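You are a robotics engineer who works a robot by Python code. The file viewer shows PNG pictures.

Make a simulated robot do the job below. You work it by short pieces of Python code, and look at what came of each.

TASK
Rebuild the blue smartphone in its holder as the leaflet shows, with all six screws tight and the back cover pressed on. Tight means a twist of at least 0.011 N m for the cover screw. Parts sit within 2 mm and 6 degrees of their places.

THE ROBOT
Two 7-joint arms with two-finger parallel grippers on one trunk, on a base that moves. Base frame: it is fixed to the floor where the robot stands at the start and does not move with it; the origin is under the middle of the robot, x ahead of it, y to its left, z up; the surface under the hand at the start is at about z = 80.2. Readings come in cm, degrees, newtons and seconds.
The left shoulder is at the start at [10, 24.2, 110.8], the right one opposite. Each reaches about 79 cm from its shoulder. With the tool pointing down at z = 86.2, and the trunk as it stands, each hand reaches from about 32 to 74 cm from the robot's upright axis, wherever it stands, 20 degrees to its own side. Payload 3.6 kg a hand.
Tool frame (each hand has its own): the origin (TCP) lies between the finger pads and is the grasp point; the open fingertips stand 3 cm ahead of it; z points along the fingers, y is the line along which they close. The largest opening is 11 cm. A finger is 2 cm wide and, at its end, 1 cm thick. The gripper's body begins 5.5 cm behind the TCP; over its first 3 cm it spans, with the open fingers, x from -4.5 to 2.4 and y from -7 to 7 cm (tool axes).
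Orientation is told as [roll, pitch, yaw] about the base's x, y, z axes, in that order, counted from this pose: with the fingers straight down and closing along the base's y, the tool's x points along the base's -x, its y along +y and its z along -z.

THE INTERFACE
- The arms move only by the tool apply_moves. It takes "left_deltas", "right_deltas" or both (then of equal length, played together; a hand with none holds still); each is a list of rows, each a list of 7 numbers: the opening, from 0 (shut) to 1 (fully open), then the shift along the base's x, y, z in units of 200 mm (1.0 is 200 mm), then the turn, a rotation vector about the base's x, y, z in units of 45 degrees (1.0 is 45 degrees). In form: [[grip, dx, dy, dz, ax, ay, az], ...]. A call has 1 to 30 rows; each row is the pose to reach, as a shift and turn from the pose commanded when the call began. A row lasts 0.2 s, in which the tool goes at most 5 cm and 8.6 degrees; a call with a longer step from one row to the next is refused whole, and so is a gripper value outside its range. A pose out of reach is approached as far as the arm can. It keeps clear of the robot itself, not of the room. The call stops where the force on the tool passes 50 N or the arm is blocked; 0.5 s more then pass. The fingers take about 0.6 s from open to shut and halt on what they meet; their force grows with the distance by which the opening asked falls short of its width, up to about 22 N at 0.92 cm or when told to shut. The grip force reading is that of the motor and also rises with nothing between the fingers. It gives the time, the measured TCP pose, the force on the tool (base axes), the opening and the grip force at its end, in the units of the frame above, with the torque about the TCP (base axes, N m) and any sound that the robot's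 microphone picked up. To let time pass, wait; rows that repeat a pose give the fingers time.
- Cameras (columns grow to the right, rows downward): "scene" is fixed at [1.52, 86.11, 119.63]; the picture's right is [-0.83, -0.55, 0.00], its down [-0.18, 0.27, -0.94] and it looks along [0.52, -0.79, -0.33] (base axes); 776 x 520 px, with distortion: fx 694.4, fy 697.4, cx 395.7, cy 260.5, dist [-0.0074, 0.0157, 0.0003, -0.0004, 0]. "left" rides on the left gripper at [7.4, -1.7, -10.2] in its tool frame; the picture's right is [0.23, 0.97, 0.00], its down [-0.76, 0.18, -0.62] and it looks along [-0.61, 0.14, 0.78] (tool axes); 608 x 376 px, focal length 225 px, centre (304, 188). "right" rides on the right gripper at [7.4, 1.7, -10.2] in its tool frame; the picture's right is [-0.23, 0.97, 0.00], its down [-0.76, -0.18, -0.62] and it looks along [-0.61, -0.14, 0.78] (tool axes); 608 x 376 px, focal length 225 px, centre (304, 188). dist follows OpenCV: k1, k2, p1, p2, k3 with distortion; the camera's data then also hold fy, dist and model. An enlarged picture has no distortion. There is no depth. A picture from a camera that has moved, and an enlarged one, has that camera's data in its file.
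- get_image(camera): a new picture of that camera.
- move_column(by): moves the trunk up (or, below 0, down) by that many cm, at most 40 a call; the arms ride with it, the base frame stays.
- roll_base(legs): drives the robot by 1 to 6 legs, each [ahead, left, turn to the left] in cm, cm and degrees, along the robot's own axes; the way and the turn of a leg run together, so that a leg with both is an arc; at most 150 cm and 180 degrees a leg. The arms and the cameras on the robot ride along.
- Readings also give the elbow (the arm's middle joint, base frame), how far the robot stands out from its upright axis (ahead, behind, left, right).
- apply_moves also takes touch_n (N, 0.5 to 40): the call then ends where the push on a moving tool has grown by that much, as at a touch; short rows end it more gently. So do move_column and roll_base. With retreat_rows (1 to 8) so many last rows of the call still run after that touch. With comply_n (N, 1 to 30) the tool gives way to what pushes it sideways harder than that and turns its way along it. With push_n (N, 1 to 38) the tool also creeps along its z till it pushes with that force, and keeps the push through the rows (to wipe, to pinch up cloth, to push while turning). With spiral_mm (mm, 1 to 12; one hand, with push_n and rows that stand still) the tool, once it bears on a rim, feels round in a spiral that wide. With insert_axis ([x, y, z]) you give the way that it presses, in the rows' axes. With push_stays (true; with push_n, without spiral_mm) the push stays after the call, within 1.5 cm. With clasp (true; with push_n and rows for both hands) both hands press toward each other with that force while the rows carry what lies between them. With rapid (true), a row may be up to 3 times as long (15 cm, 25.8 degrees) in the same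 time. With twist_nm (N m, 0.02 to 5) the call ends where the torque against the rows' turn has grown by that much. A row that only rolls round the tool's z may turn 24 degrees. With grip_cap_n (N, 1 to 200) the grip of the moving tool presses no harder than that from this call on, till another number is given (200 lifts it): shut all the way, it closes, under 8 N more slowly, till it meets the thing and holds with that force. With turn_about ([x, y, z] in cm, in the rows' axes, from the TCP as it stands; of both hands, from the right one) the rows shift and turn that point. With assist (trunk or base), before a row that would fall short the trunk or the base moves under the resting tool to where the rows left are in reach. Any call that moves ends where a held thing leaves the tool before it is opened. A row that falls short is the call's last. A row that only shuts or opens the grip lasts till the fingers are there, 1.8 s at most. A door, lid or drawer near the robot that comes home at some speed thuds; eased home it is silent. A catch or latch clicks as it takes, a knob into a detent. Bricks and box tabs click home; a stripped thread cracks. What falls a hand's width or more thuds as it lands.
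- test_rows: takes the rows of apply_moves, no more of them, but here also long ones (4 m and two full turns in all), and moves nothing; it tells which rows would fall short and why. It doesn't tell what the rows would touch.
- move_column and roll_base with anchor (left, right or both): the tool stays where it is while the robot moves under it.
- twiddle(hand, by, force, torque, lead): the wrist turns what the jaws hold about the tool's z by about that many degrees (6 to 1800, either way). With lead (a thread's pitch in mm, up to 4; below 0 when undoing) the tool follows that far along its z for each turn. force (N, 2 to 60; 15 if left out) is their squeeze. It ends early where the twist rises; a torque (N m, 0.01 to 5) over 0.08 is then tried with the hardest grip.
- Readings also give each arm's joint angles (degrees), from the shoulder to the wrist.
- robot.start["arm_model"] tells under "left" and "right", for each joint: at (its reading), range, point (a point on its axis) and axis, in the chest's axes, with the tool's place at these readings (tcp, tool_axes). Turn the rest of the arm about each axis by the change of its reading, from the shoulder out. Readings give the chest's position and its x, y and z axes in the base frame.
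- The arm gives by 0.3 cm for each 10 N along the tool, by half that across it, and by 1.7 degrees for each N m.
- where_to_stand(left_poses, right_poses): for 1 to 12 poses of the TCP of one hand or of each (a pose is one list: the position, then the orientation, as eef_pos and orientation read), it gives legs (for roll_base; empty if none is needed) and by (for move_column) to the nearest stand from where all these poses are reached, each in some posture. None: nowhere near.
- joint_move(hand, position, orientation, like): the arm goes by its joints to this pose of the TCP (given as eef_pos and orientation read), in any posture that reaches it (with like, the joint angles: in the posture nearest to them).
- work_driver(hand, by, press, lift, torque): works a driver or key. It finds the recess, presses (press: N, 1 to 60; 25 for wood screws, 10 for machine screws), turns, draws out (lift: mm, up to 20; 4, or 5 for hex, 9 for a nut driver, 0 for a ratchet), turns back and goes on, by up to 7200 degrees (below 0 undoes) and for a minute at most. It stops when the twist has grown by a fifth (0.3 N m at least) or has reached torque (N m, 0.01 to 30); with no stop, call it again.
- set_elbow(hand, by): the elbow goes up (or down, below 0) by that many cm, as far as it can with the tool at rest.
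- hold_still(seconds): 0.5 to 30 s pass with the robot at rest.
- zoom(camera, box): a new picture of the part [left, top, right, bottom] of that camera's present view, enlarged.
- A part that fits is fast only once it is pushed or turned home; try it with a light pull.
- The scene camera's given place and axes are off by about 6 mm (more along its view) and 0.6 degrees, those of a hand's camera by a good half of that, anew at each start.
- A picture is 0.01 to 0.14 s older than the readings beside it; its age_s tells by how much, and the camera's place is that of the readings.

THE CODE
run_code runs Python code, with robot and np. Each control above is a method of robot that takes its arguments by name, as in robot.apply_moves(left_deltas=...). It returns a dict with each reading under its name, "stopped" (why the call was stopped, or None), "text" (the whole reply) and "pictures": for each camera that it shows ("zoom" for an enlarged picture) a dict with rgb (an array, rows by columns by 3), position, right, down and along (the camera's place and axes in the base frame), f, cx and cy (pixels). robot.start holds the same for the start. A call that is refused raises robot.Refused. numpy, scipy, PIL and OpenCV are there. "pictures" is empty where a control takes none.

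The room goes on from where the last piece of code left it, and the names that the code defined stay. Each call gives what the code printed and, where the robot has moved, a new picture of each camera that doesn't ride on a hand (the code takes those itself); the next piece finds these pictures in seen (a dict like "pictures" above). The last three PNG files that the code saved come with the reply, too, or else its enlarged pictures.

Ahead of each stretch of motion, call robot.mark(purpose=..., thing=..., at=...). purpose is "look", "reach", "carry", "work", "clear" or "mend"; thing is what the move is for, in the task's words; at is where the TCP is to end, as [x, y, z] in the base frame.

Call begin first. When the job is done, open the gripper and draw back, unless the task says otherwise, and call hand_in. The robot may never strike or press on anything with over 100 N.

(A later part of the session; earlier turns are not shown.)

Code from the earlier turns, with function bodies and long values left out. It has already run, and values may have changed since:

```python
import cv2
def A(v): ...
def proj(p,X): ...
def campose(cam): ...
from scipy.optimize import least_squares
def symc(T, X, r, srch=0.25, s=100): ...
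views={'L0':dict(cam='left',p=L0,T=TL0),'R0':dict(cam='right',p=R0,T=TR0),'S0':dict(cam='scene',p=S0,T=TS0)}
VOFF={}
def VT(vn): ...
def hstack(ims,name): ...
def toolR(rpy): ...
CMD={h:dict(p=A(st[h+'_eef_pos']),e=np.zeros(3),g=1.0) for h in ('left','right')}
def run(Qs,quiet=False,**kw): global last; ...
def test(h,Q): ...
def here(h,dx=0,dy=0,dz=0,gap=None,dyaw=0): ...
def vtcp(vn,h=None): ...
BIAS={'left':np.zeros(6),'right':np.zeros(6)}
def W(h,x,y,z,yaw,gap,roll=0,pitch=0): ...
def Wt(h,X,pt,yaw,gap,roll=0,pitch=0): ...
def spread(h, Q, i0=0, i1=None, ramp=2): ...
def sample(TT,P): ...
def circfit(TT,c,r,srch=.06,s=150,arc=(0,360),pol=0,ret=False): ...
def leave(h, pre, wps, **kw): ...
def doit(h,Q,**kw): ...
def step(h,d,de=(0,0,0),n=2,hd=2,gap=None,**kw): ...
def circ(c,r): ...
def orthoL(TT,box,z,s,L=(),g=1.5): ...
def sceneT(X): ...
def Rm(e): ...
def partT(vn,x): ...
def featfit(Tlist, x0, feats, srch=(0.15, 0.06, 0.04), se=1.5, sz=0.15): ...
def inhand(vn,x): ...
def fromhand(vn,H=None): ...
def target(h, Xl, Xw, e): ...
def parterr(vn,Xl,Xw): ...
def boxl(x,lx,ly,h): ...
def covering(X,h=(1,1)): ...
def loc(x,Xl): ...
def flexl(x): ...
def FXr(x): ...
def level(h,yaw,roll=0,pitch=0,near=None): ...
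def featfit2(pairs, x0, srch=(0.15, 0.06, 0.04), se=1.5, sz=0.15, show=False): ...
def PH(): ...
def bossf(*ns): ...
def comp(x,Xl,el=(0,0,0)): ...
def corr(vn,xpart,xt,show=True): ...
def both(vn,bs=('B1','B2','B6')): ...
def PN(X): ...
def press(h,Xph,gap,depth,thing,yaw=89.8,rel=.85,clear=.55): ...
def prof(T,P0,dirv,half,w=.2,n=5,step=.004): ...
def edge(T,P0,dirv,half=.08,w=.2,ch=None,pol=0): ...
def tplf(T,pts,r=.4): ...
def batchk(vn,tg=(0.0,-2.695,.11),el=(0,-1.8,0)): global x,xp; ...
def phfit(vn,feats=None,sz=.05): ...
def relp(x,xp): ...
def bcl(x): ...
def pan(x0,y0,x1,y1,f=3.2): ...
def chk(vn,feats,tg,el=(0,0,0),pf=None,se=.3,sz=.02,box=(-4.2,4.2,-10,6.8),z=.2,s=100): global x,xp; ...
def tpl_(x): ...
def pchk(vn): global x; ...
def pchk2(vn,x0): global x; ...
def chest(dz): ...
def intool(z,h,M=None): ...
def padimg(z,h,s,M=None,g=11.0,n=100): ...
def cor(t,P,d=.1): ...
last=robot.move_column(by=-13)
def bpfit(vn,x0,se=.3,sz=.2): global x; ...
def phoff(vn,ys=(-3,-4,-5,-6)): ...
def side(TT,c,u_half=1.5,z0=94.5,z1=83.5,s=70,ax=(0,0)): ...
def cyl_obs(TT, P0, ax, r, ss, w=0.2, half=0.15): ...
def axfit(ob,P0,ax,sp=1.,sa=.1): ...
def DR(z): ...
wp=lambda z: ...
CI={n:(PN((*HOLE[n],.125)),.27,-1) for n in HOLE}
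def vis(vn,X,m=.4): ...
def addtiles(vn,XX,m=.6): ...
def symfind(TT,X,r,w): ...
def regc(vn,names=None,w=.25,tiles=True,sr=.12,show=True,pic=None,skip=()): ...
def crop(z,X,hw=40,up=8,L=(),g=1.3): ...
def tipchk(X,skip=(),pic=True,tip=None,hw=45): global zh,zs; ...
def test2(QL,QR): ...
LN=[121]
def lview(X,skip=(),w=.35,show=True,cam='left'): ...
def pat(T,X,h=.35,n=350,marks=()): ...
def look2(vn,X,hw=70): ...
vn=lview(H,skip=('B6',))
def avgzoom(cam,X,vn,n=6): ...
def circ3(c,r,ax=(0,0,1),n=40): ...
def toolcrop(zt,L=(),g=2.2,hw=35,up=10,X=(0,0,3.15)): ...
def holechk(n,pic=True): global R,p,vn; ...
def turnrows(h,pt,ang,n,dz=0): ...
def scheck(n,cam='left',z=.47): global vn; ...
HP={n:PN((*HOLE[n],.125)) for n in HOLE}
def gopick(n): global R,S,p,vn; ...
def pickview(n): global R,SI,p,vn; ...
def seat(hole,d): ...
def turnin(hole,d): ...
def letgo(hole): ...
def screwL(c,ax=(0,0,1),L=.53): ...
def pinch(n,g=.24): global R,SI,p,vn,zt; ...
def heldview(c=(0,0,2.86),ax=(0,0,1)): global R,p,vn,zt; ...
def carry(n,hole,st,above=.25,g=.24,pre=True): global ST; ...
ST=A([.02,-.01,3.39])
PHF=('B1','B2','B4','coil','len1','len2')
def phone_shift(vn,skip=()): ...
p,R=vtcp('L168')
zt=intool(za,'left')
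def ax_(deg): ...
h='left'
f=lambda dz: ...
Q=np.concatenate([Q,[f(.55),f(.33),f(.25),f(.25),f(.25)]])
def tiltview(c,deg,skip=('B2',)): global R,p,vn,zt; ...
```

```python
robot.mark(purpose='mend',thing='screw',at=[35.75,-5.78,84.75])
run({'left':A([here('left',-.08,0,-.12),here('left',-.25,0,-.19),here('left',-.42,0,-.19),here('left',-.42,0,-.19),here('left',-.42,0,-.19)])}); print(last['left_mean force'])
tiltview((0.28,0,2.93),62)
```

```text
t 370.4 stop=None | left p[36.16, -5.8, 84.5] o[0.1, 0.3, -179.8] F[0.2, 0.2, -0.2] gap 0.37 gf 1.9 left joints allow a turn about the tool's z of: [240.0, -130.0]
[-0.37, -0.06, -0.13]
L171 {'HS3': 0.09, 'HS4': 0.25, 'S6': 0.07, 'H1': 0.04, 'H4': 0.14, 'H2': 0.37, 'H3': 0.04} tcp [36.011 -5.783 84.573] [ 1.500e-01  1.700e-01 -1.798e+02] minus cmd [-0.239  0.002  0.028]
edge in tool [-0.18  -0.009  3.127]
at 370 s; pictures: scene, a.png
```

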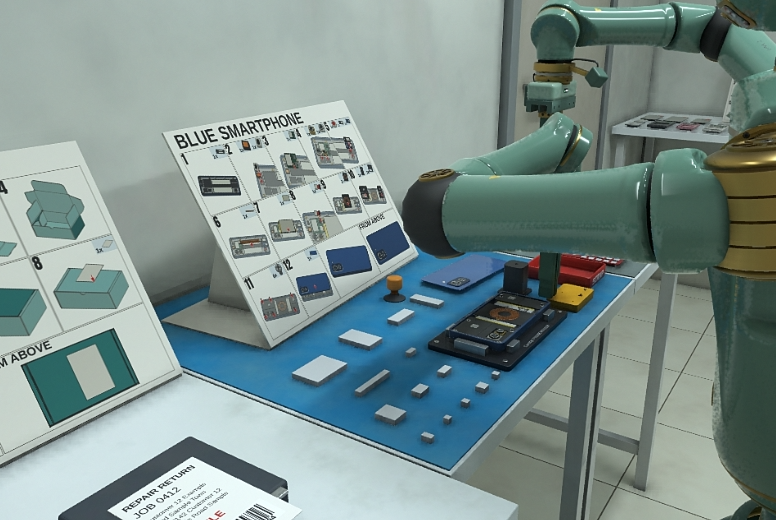

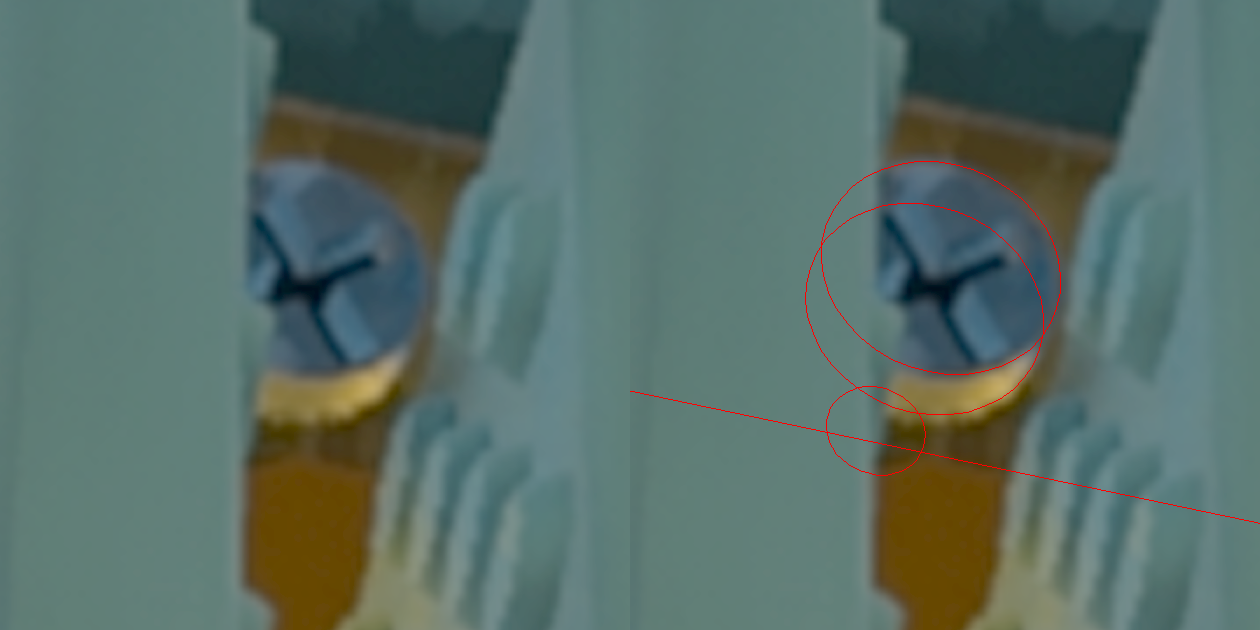

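```python
X=p+R@A([0,0,3.1])
zz=[sceneT(X)[0] for i in range(6)]; zs=dict(zz[0]); zs['rgb']=np.mean([z_['rgb'].astype(float) for z_ in zz],0).astype(np.uint8)
Lw=[(R@A(l).T).T+p for l in screwL((0.28,0,2.93),ax_(62))]
hstack([crop(zs,X,hw=63,up=5,g=2.0),crop(zs,X,hw=63,up=5,g=2.0,L=Lw)],'b.png')
zt=intool(avgzoom('left',p+R@A([0,0,3.2]),vn,10),'left')
hstack([toolcrop(zt,hw=25,up=13,g=3.2,X=(-.1,.0,3.1)),toolcrop(zt,hw=105,up=3,g=2.2,X=(-.1,.0,3.1))],'a.png')
```

```text
Traceback (most recent call last):
  File "code299", line 6, in <module>
    hstack([toolcrop(zt,hw=25,up=13,g=3.2,X=(-.1,.0,3.1)),toolcrop(zt,hw=105,up=3,g=2.2,X=(-.1,.0,3.1))],'a.png')
    ~~~~~~^^^^^^^^^^^^^^^^^^^^^^^^^^^^^^^^^^^^^^^^^^^^^^^^^^^^^^^^^^^^^^^^^^^^^^^^^^^^^^^^^^^^^^^^^^^^^^^^^^^^^^^
  File "code11", line 13, in hstack
    Image.fromarray(np.concatenate([np.asarray(i) for i in ims],1)).save(name)
                    ~~~~~~~~~~~~~~^^^^^^^^^^^^^^^^^^^^^^^^^^^^^^^^
ValueError: all the input array dimensions except for the concatenation axis must match exactly, but along dimension 0, the array at index 0 has size 650 and the array at index 1 has size 630
at 370 s; pictures: b.png
```

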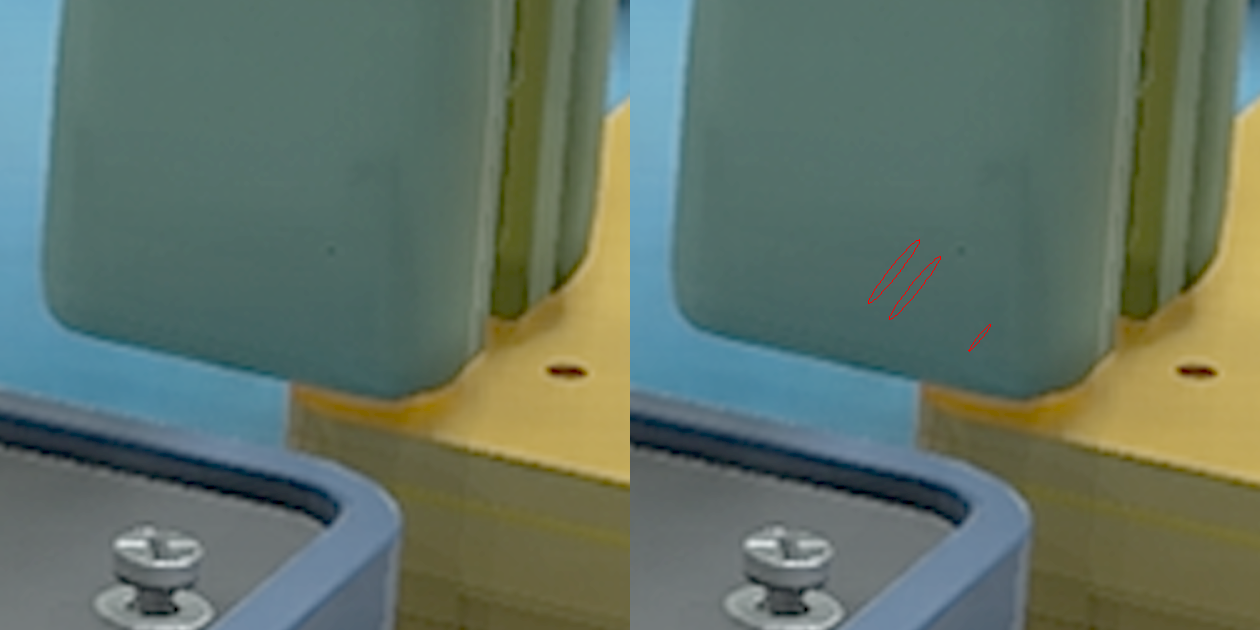

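```python
hstack([toolcrop(zt,hw=21,up=15,g=3.2,X=(-.1,.0,3.1)),toolcrop(zt,hw=105,up=3,g=2.2,X=(-.1,.0,3.1))],'a.png')
```

```text
at 370 s; pictures: a.png
```

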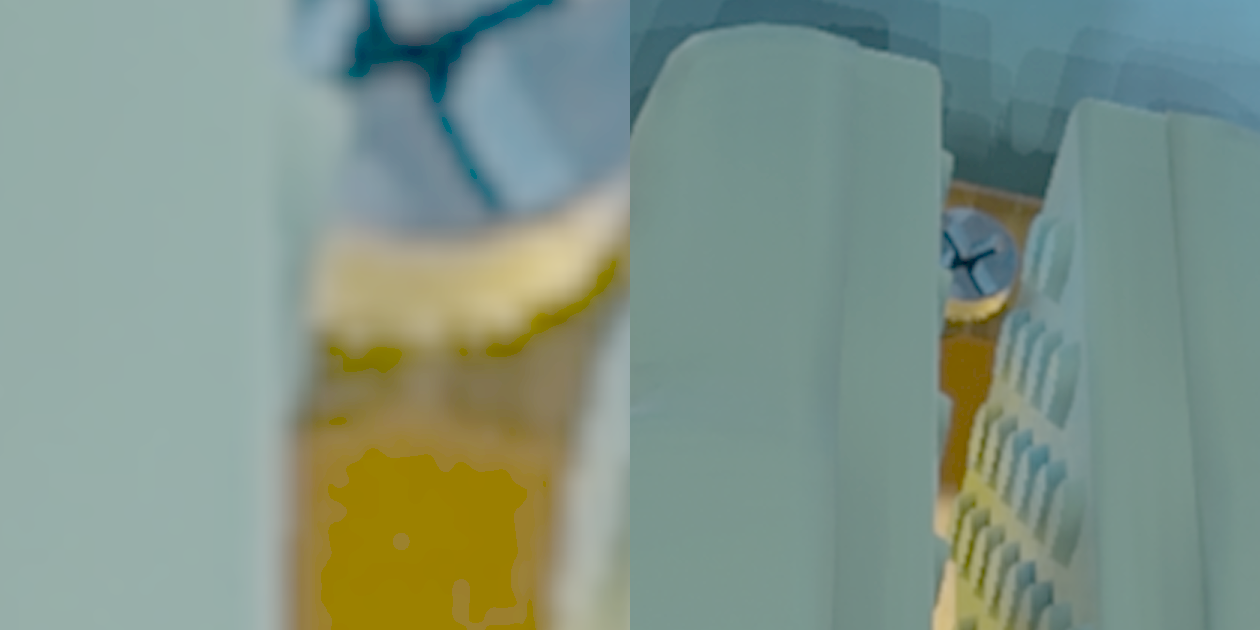

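```python
run({'left':A([here('left',.12,0,0),here('left',.13,0,-.075),here('left',.13,0,-.075),here('left',.13,0,-.075),here('left',.13,0,-.075)])}); print(last['left_mean force'])
tiltview((0.28,0,2.93),62)
```

```text
t 371.5 stop=None | left p[36.43, -5.86, 84.52] o[0.0, 0.3, -179.7] F[-0.5, -0.4, 0.2] gap 0.37 gf 2.1 left joints allow a turn about the tool's z of: [240.0, -130.0]
[-0.53, 0.07, 0.64]
L172 {'HS3': 0.16, 'HS4': 0.34, 'S6': 0.04, 'H1': 0.23, 'H4': 0.05, 'H2': 0.11, 'H3': 0.05} tcp [36.222 -5.76  84.507] [ 2.0000e-02  1.7000e-01 -1.7983e+02] minus cmd [-0.158  0.025  0.037]
edge in tool [-3.910e-01 -2.000e-03  3.061e+00]
at 372 s; pictures: scene, a.png
```

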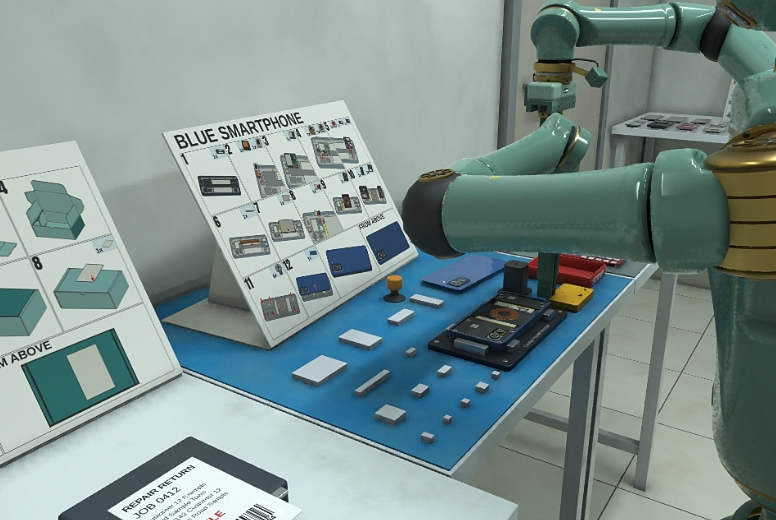

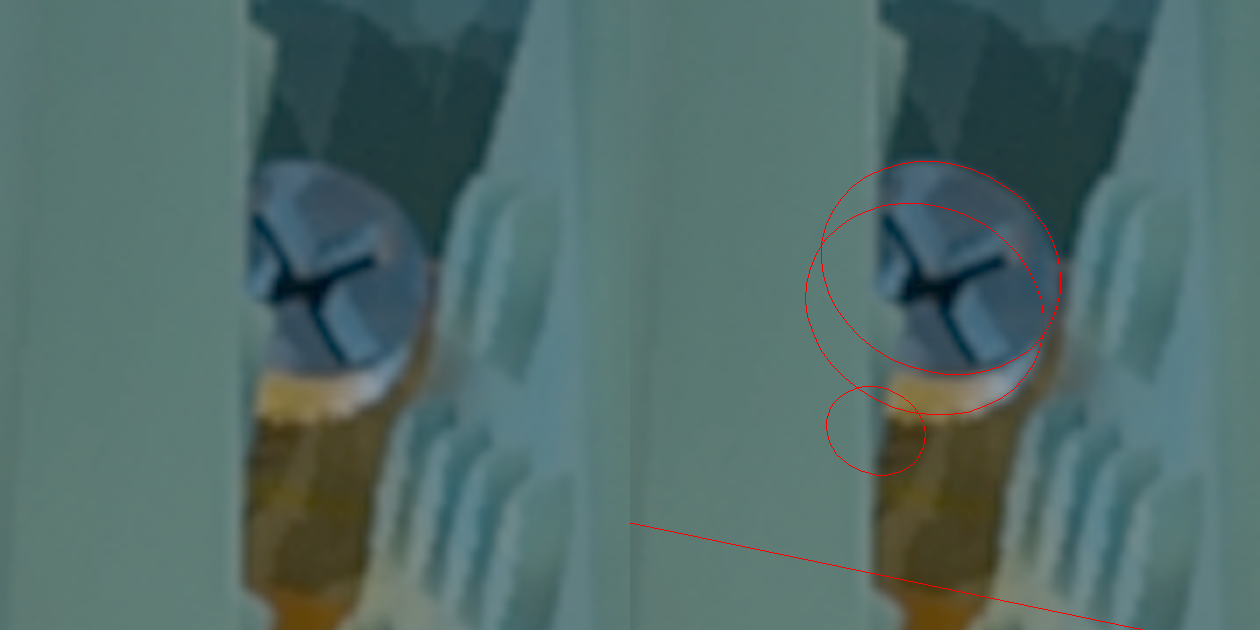

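```python
run({'left':A([here('left',-.1,0,-.025),here('left',-.19,0,-.025),here('left',-.2,0,-.02),here('left',-.245,0,.05),here('left',-.28,0,.1),here('left',-.28,0,.1),here('left',-.28,0,.1)])}); print(last['left_mean force'])
tiltview((0.28,0,2.93),62)
```

```text
t 373.0 stop=None | left p[36.18, -5.82, 84.58] o[0.1, 0.3, -179.8] F[0.0, -0.9, -0.3] gap 0.37 gf 1.9 left joints allow a turn about the tool's z of: [240.0, -130.0]
[0.4, -0.28, 0.38]
L173 {'HS3': 0.15, 'HS4': 0.28, 'S6': 0.07, 'H1': 0.19, 'H4': 0.23, 'H3': 0.03} tcp [35.893 -5.779 84.564] [ 6.0000e-02  2.1000e-01 -1.7987e+02] minus cmd [-0.207  0.006 -0.006]
edge in tool [-6.500e-02 -3.000e-03  3.119e+00]
at 373 s; pictures: scene, a.png
```

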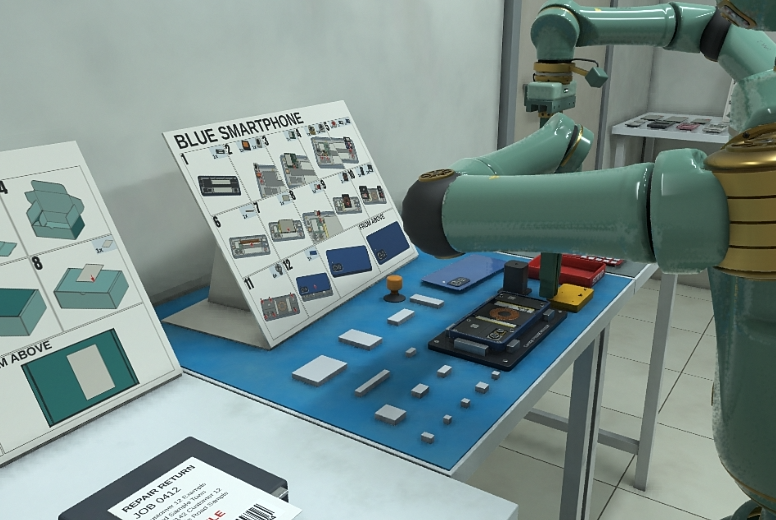

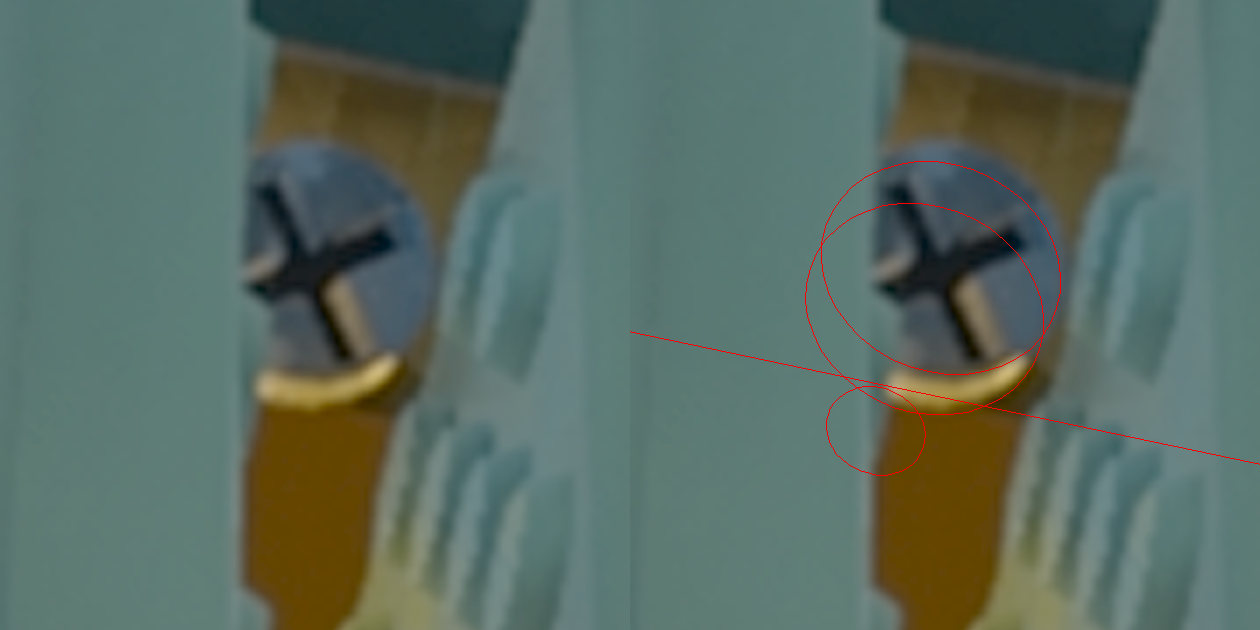

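```python
run({'left':A([here('left',-.06,0,.05),here('left',-.13,0,.1),here('left',-.13,0,.1),here('left',-.13,0,.1)])}); print(last['left_mean force'])
tiltview((0.25,0,2.9),15)
```

```text
t 373.9 stop=None | left p[35.9, -5.69, 84.63] o[0.1, 0.2, -179.8] F[-0.2, -0.2, -0.8] gap 0.37 gf 2.0 left joints allow a turn about the tool's z of: [240.0, -130.0]
[0.29, 0.51, 0.1]
L174 {'HS3': 0.29, 'HS4': 0.16, 'S6': 0.08, 'H1': 0.25, 'H4': 0.12, 'H2': 0.1, 'H3': 0.03} tcp [35.8   -5.795 84.598] [ 9.0000e-02  1.7000e-01 -1.7989e+02] minus cmd [-0.17  -0.01  -0.072]
edge in tool [ 0.031 -0.005  3.153]
at 374 s; pictures: scene, a.png
```

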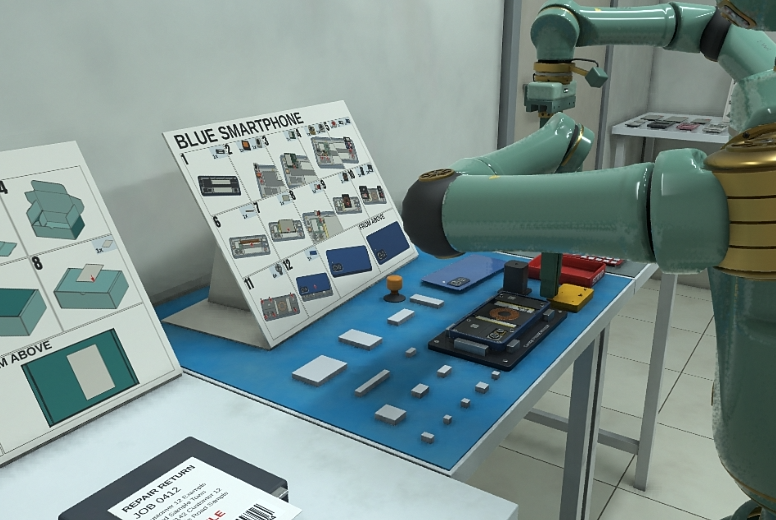

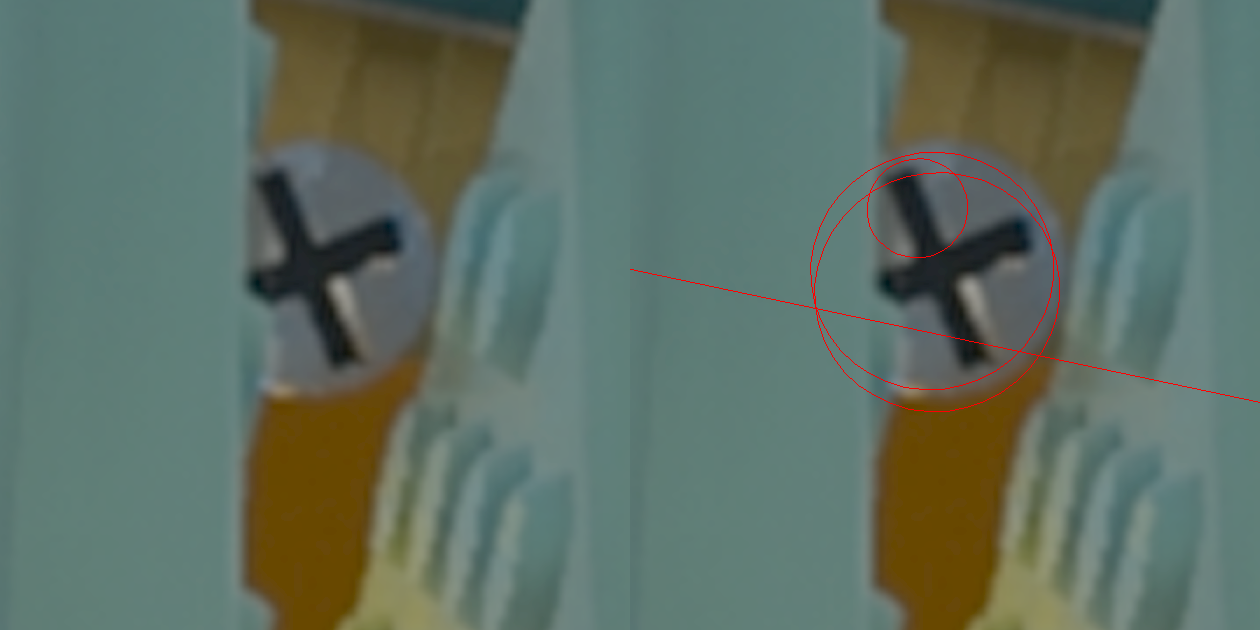

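```python
run({'left':A([here('left',-.07,0,.04),here('left',-.13,0,.06),here('left',-.13,0,.06),here('left',-.13,0,.06)])}); print(last['left_mean force'])
tiltview((0.28,0,2.88),0)
```

```text
t 374.8 stop=None | left p[35.83, -5.75, 84.64] o[0.1, 0.2, -179.8] F[1.0, 0.1, 1.5] gap 0.37 gf 2.4 left joints allow a turn about the tool's z of: [250.0, -130.0]
[0.42, 0.19, -0.17]
L175 {'HS3': 0.1, 'HS4': 0.31, 'S6': 0.07, 'H1': 0.14, 'H4': 0.22, 'H2': 0.07, 'H3': 0.04} tcp [35.615 -5.807 84.676] [ 1.0000e-01  2.0000e-01 -1.7983e+02] minus cmd [-0.225 -0.022 -0.054]
edge in tool [ 0.213 -0.005  3.231]
at 375 s; pictures: scene, a.png
```

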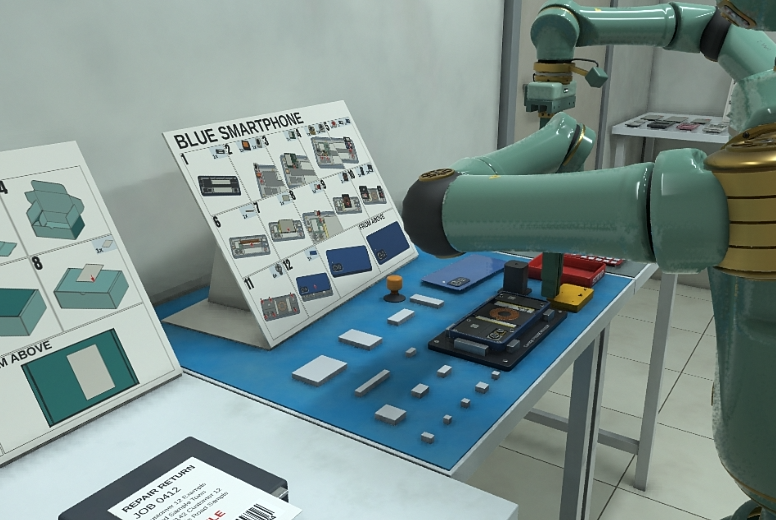

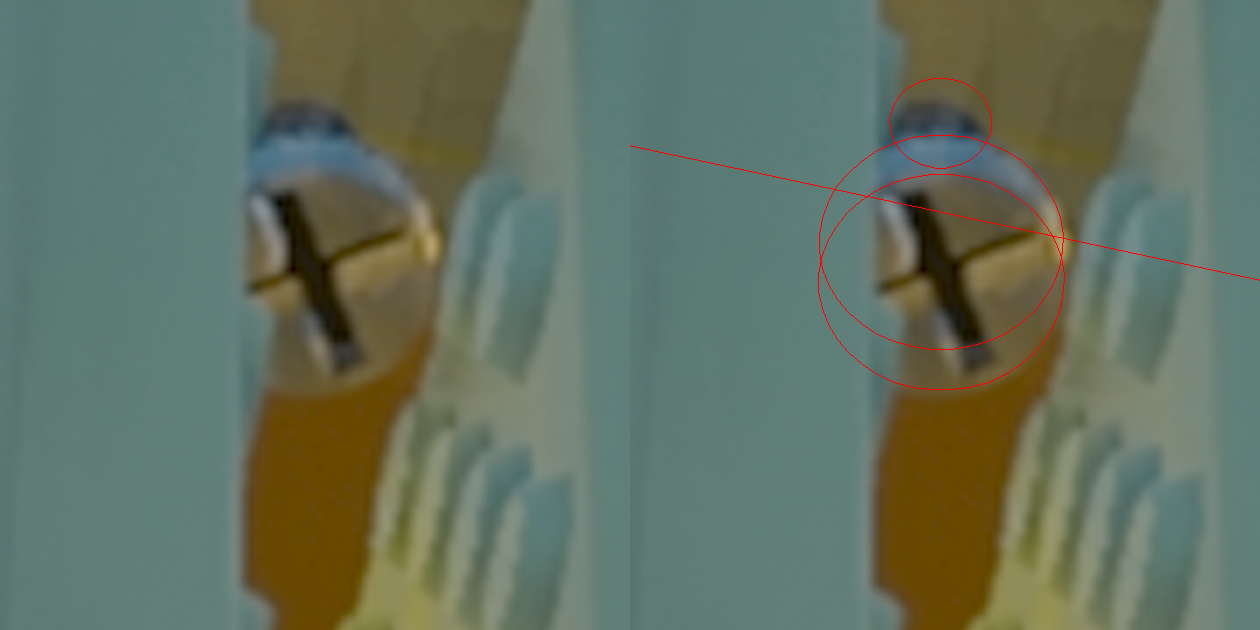

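```python
def carry2(hole,st,yaw,above=.4,g=.24,pre=((0,0,.15),(0,0,.4),(0,0,.9))):
    global ST
    ST=A(st); H=HP[hole]; robot.mark(purpose='carry',thing='screw',at=[H[0],H[1],85.78])
    f=lambda dz:Wt('left',H+[0,0,dz],ST,yaw,g)
    c=CMD['left']['p']; u=(H-c)[:2]; u/=np.linalg.norm(u)
    wps=[np.r_[c[:2]+u*1.0,87.6,here('left')[3:]],np.r_[f(1.9)[:2]-u*.7,f(1.9)[2:]],f(max(.85,above+.3))]
    Q=leave('left',list(pre),wps,blend=1.5)
    Q=spread('left',Q,len(pre)-1,len(Q)-1); Q=np.concatenate([Q,[f(above+.1),f(above),f(above),f(above)]]); return Q
print(CI['B2'],HP['B2'])
v=HP['B2']-A([1.52,86.11,119.63]); print(np.degrees(np.arctan2(-v[1],-v[0])))
BIAS['left'][:3]=[.12,.06,.04]
Q=carry2('B2',(.31,0,3.36),117,above=.4,pre=((.1,0,.1),(.15,0,.4),(.15,.1,.9)))
print(len(Q),test('left',Q))
```

```text
(array([40.63149499, 10.67519032, 82.531     ]), 0.27, -1) [40.63149499 10.67519032 82.531     ]
117.40586894057057
19 every row is in reach
at 375 s; pictures: scene
```

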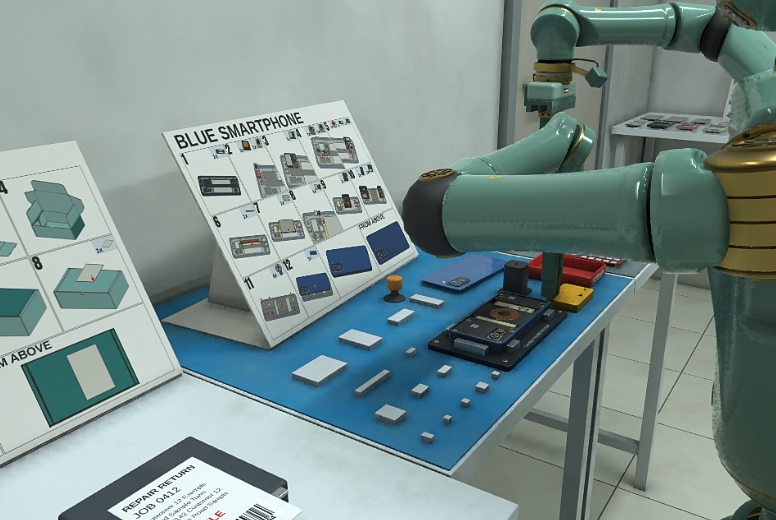

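```python
doit('left',Q)
print(PHF)
d=holechk('B2')
```

```text
t 378.7 stop=None | left p[40.7, 10.88, 86.3] o[0.1, 0.1, 117.2] F[-1.0, -1.1, 0.5] gap 0.37 gf 2.3 left joints allow a turn about the tool's z of: [160.0, -210.0]
('B1', 'B2', 'B4', 'coil', 'len1', 'len2')
L176 nothing found
L176 to go [-0.115  0.068 -0.396] tip-cmd [-0.003 -0.134 -0.044] rpy [-2.0000e-02 -9.0000e-02  1.1712e+02]
at 379 s; pictures: scene, a.png
```

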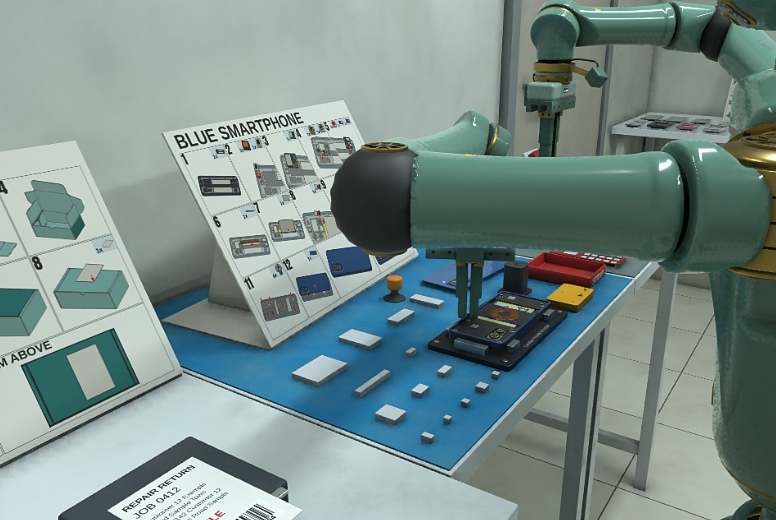

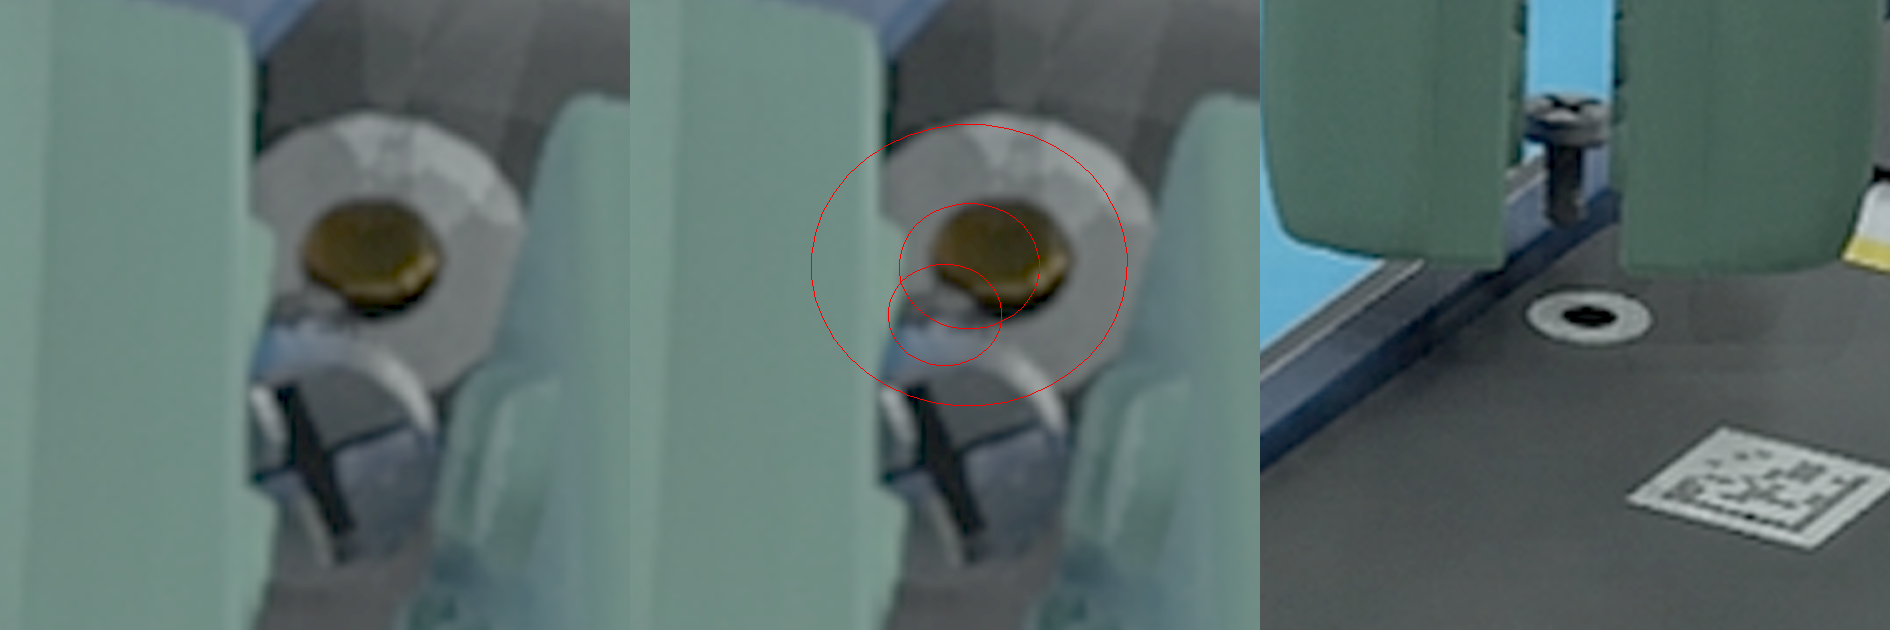

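```python
def avgscene(X,n=6):
    zz=[sceneT(X)[0] for i in range(n)]; z=dict(zz[0]); z['rgb']=np.mean([q['rgb'].astype(float) for q in zz],0).round().astype(np.uint8); return z
def pixray(z,uv): 
    d=A(z['along'])+A(z['right'])*(uv[0]-z['cx'])/z['f']+A(z['down'])*(uv[1]-z['cy'])/z['f']; return d/np.linalg.norm(d)
def pin(z,X,Xs):
    # shift the camera so that the thing seen at Xs lies at X
    q=dict(z); q['position']=A(z['position'])+A(X)-A(Xs); return q
def ringin(z,H,w=.25,arc=(0,360),guess=None):
    X0=guess if guess is not None else symc([z],H,.3,w)[0]
    c,r,e,k=circfit([z],X0,.27,srch=.05,pol=-1,arc=arc); return c,r,e,k
H=HP['B2']; zs=avgscene(H); za=avgzoom('left',p+R@A([.3,0,3.4]),vn,6)
cs=ringin(zs,H); print('scene',cs[0]-H,cs[1:])
ch=circfit([za],symc([za],H+[-.05,-.02,0],.16,.1)[0],.12,srch=.04,pol=1); print('hand inner',ch[0]-H,ch[1:])
ch2=circfit([za],ch[0],.27,srch=.03,pol=-1); print('hand outer',ch2[0]-H,ch2[1:])
zs1=pin(zs,H,cs[0]); za1=pin(za,H,ch2[0]); p1=p+H-ch2[0]
def draw2(c,deg=4,hw=45):
    Lw=[(R@A(l).T).T+p1 for l in screwL(c,ax_(deg))]+[circ3(H,.27),circ3(H,.12)]; t=p1+R@(A(c)+.53*A(ax_(deg))); m=(H+t)/2
    print('tip in tool',np.round(A(c)+.53*A(ax_(deg)),3),'to go',np.round(H-t,3))
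    hstack([crop(za1,t,hw=hw,up=630//(2*hw),g=2,L=Lw),crop(zs1,m+[0,0,.2],hw=35,up=9,g=1.8,L=Lw),crop(zs1,m+[0,0,.2],hw=35,up=9,g=1.8)],'a.png')
draw2((.33,0,2.80))
```

```text
scene [-0.05856841 -0.02074943  0.        ] (np.float64(0.2734553377483267), 0.004104242295992294, 59)
hand inner [-0.03271096 -0.04610054  0.        ] (np.float64(0.11711357112004855), 0.0010603700335361649, 58)
hand outer [-0.02748571 -0.0541446   0.        ] (np.float64(0.2646838073090376), 0.0035293948905977257, 49)
tip in tool [0.293 0.    3.329] to go [-0.135 -0.001 -0.427]
at 379 s; pictures: a.png
```

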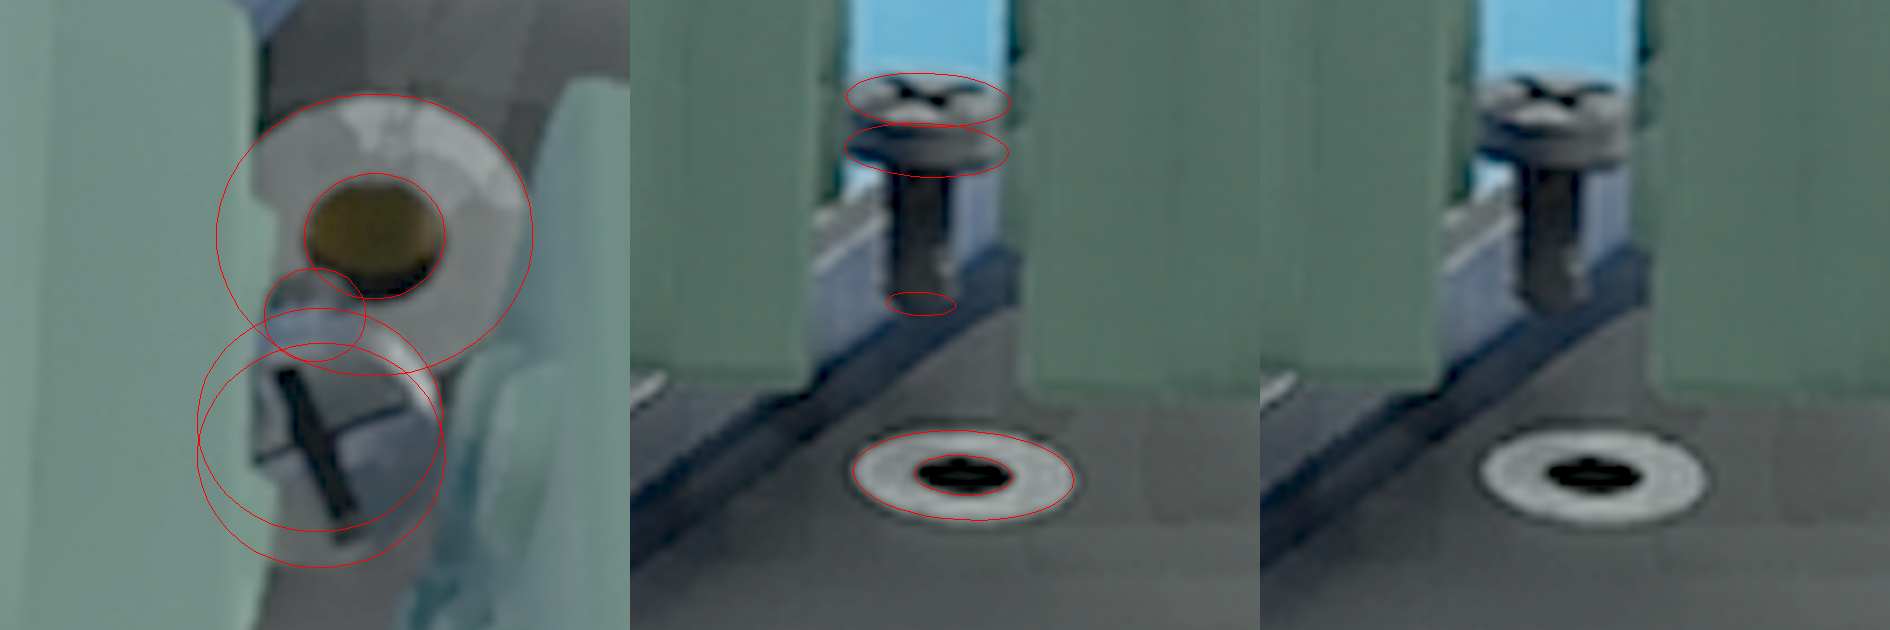

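```python
REL={}
def relset(hole,c,deg,zs1,p1,R):
    hc=p1+R@(A(c)+.06*A(ax_(deg))); REL.update(hole=hole,c=A(c),deg=deg,zs=zs1,uv=proj(zs1,hc),H=HP[hole].copy())
def headuv(z,uv0,sr=45):
    z0=REL['zs']; f=lambda zz,uv,hw,hh,up=4: cv2.warpAffine(np.asarray(zz['rgb']).astype(np.float32),A([[up,0,(hw-uv[0])*up],[0,up,(hh-uv[1])*up]]),(2*hw*up,2*hh*up),flags=cv2.INTER_CUBIC)
    T=f(z0,REL['uv'],8,5); I=f(z,uv0,8+sr//3,5+sr//2); yy,xx=np.mgrid[-19.5:20,-31.5:32]; m=(((xx/33)**2+(yy/21)**2)<1).astype(np.float32)
    M=cv2.matchTemplate(I,T,cv2.TM_SQDIFF,mask=np.repeat(m[...,None],3,2)); j=np.unravel_index(M.argmin(),M.shape)
    return A(uv0)+A([j[1]/4-sr//3,j[0]/4-sr//2]),np.sqrt(M.min()/m.sum()/3)
def relchk(arc=(0,360),pic=True,guess=None):
    global vn,p,R,za,za1,zs1,p1,H
    H=REL['H']; LN[0]+=1; vn='L%d'%LN[0]; views[vn]=dict(cam='left',p=campose('left'),T=[],st=last,cmd={k:(CMD[k]['p'].copy(),CMD[k]['e'].copy()) for k in CMD}); VOFF[vn]=np.zeros(6)
    p,R=vtcp(vn); za=avgzoom('left',p+R@A([.3,0,3.4]),vn,5); zs1=avgscene(H,5); zs1['position']=REL['zs']['position']
    # ring: coarse search on its far arc, then fit
    th=np.radians(np.arange(arc[0],arc[1],6.)); U=np.c_[np.cos(th),np.sin(th),0*th]; gs=np.arange(-.26,.261,.02); best=[]
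    G=A([[x,y,0] for x in gs for y in gs])+H
    Vi,_=sample([za],G[:,None]+U*.245); Vo,_=sample([za],G[:,None]+U*.295); sc=np.clip(np.sqrt(Vi.min(-1)+5)-np.sqrt(Vo.min(-1)+5),-.3,1.5).mean(1); c0=G[sc.argmax()]
    c,r,e,k=circfit([za],c0,.266,srch=.035,pol=-1,arc=arc); u=c-A(za['position']); u/=np.linalg.norm(u)
    hl=REL['c']+.06*A(ax_(REL['deg'])); h0=p+H-c+R@hl; uv,q=headuv(zs1,proj(zs1,h0))
    so=least_squares(lambda s:proj(zs1,h0+s[0]*u)-uv,[0.]); p1=p+H-c+so.x[0]*u; za1=dict(za); za1['position']=A(za['position'])+p1-p
    t=p1+R@(REL['c']+.53*A(ax_(REL['deg']))); tc=CMD['left']['p']+toolR(CMD['left']['e'])@(REL['c']+.53*A(ax_(REL['deg'])))
    print(vn,'ring',round(r,3),round(e,4),k,'match',round(q,1),'resid px',np.round(so.fun,2),'TO GO',np.round(H-t,3),'tip-cmd',np.round(t-tc,3))
    if pic: draw2(REL['c'],REL['deg'])
    return H-t
relset('B2',(.33,0,2.80),5,zs1,p1,R)
az=np.degrees(np.arctan2(R[1,0],R[0,0])); ARC=(az-75,az+65); print(az)
d=relchk(ARC,pic=False)
step('left',(d[0],d[1],d[2]+.13),n=2,hd=2); print(last['left_mean force'])
d=relchk(ARC)
```

```text
-62.877018071808614
L177 ring 0.266 0.0012 24 match 1.2 resid px [0. 0.] TO GO [-0.13  -0.008 -0.428] tip-cmd [ 0.024 -0.081 -0.044]
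t 379.6 stop=None | left p[40.54, 10.92, 85.96] o[0.1, 0.1, 117.2] F[0.5, -0.7, -0.1] gap 0.37 gf 2.3 left joints allow a turn about the tool's z of: [170.0, -210.0]
[0.05, -0.19, -0.04]
L178 ring 0.266 0.0015 23 match 14.9 resid px [-0.24  0.02] TO GO [ 0.045 -0.039 -0.21 ] tip-cmd [-0.02  -0.042  0.036]
tip in tool [0.284 0.    3.328] to go [ 0.045 -0.039 -0.21 ]
at 380 s; pictures: scene, a.png
```

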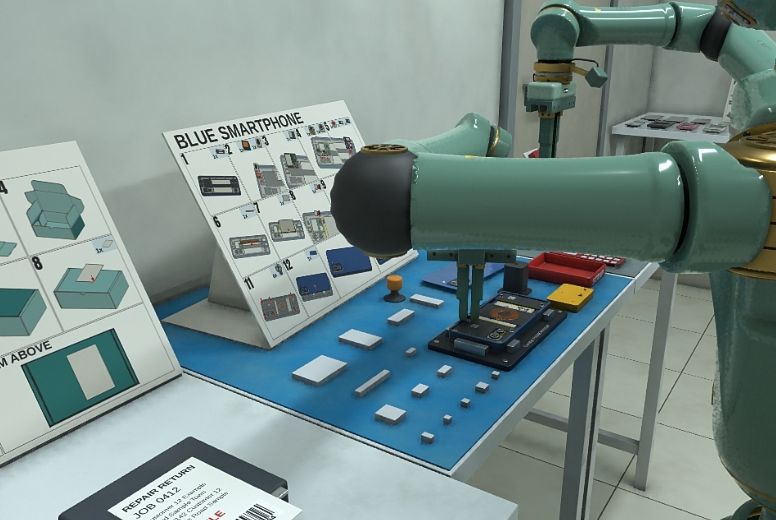

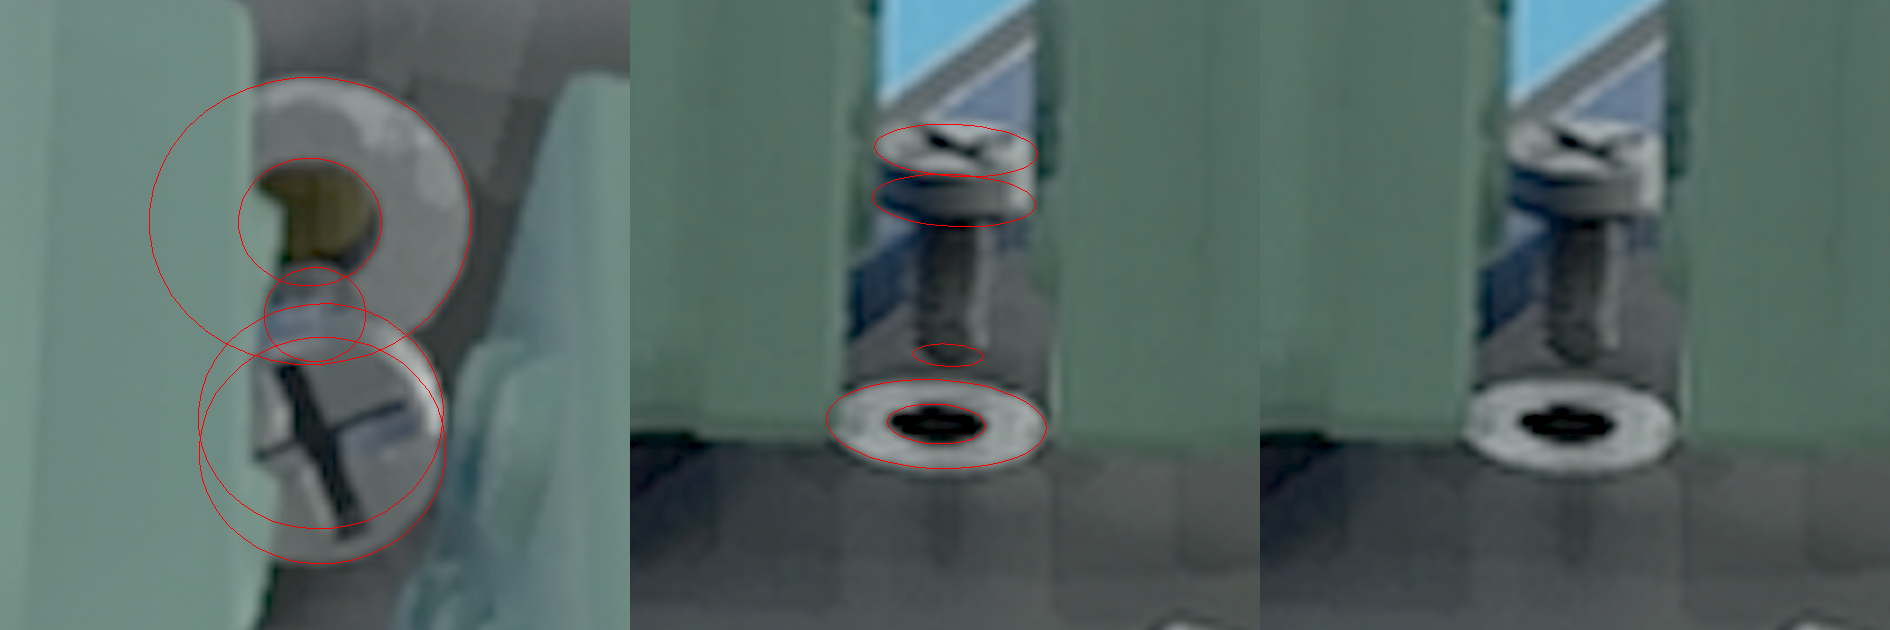

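```python
step('left',(.03,-.025,-.15),n=1,hd=2); print(last['left_mean force'])
d=relchk(ARC)
```

```text
t 380.3 stop=None | left p[40.6, 10.93, 85.8] o[0.1, 0.1, 117.2] F[-0.7, 0.2, 0.1] gap 0.37 gf 1.6 left joints allow a turn about the tool's z of: [170.0, -210.0]
[0.32, 0.26, 0.04]
L179 ring 0.266 0.0012 21 match 15.4 resid px [-0.76  0.06] TO GO [-0.012 -0.003 -0.042] tip-cmd [ 0.006 -0.053  0.019]
tip in tool [0.284 0.    3.328] to go [-0.012 -0.003 -0.042]
at 380 s; pictures: scene, a.png
```

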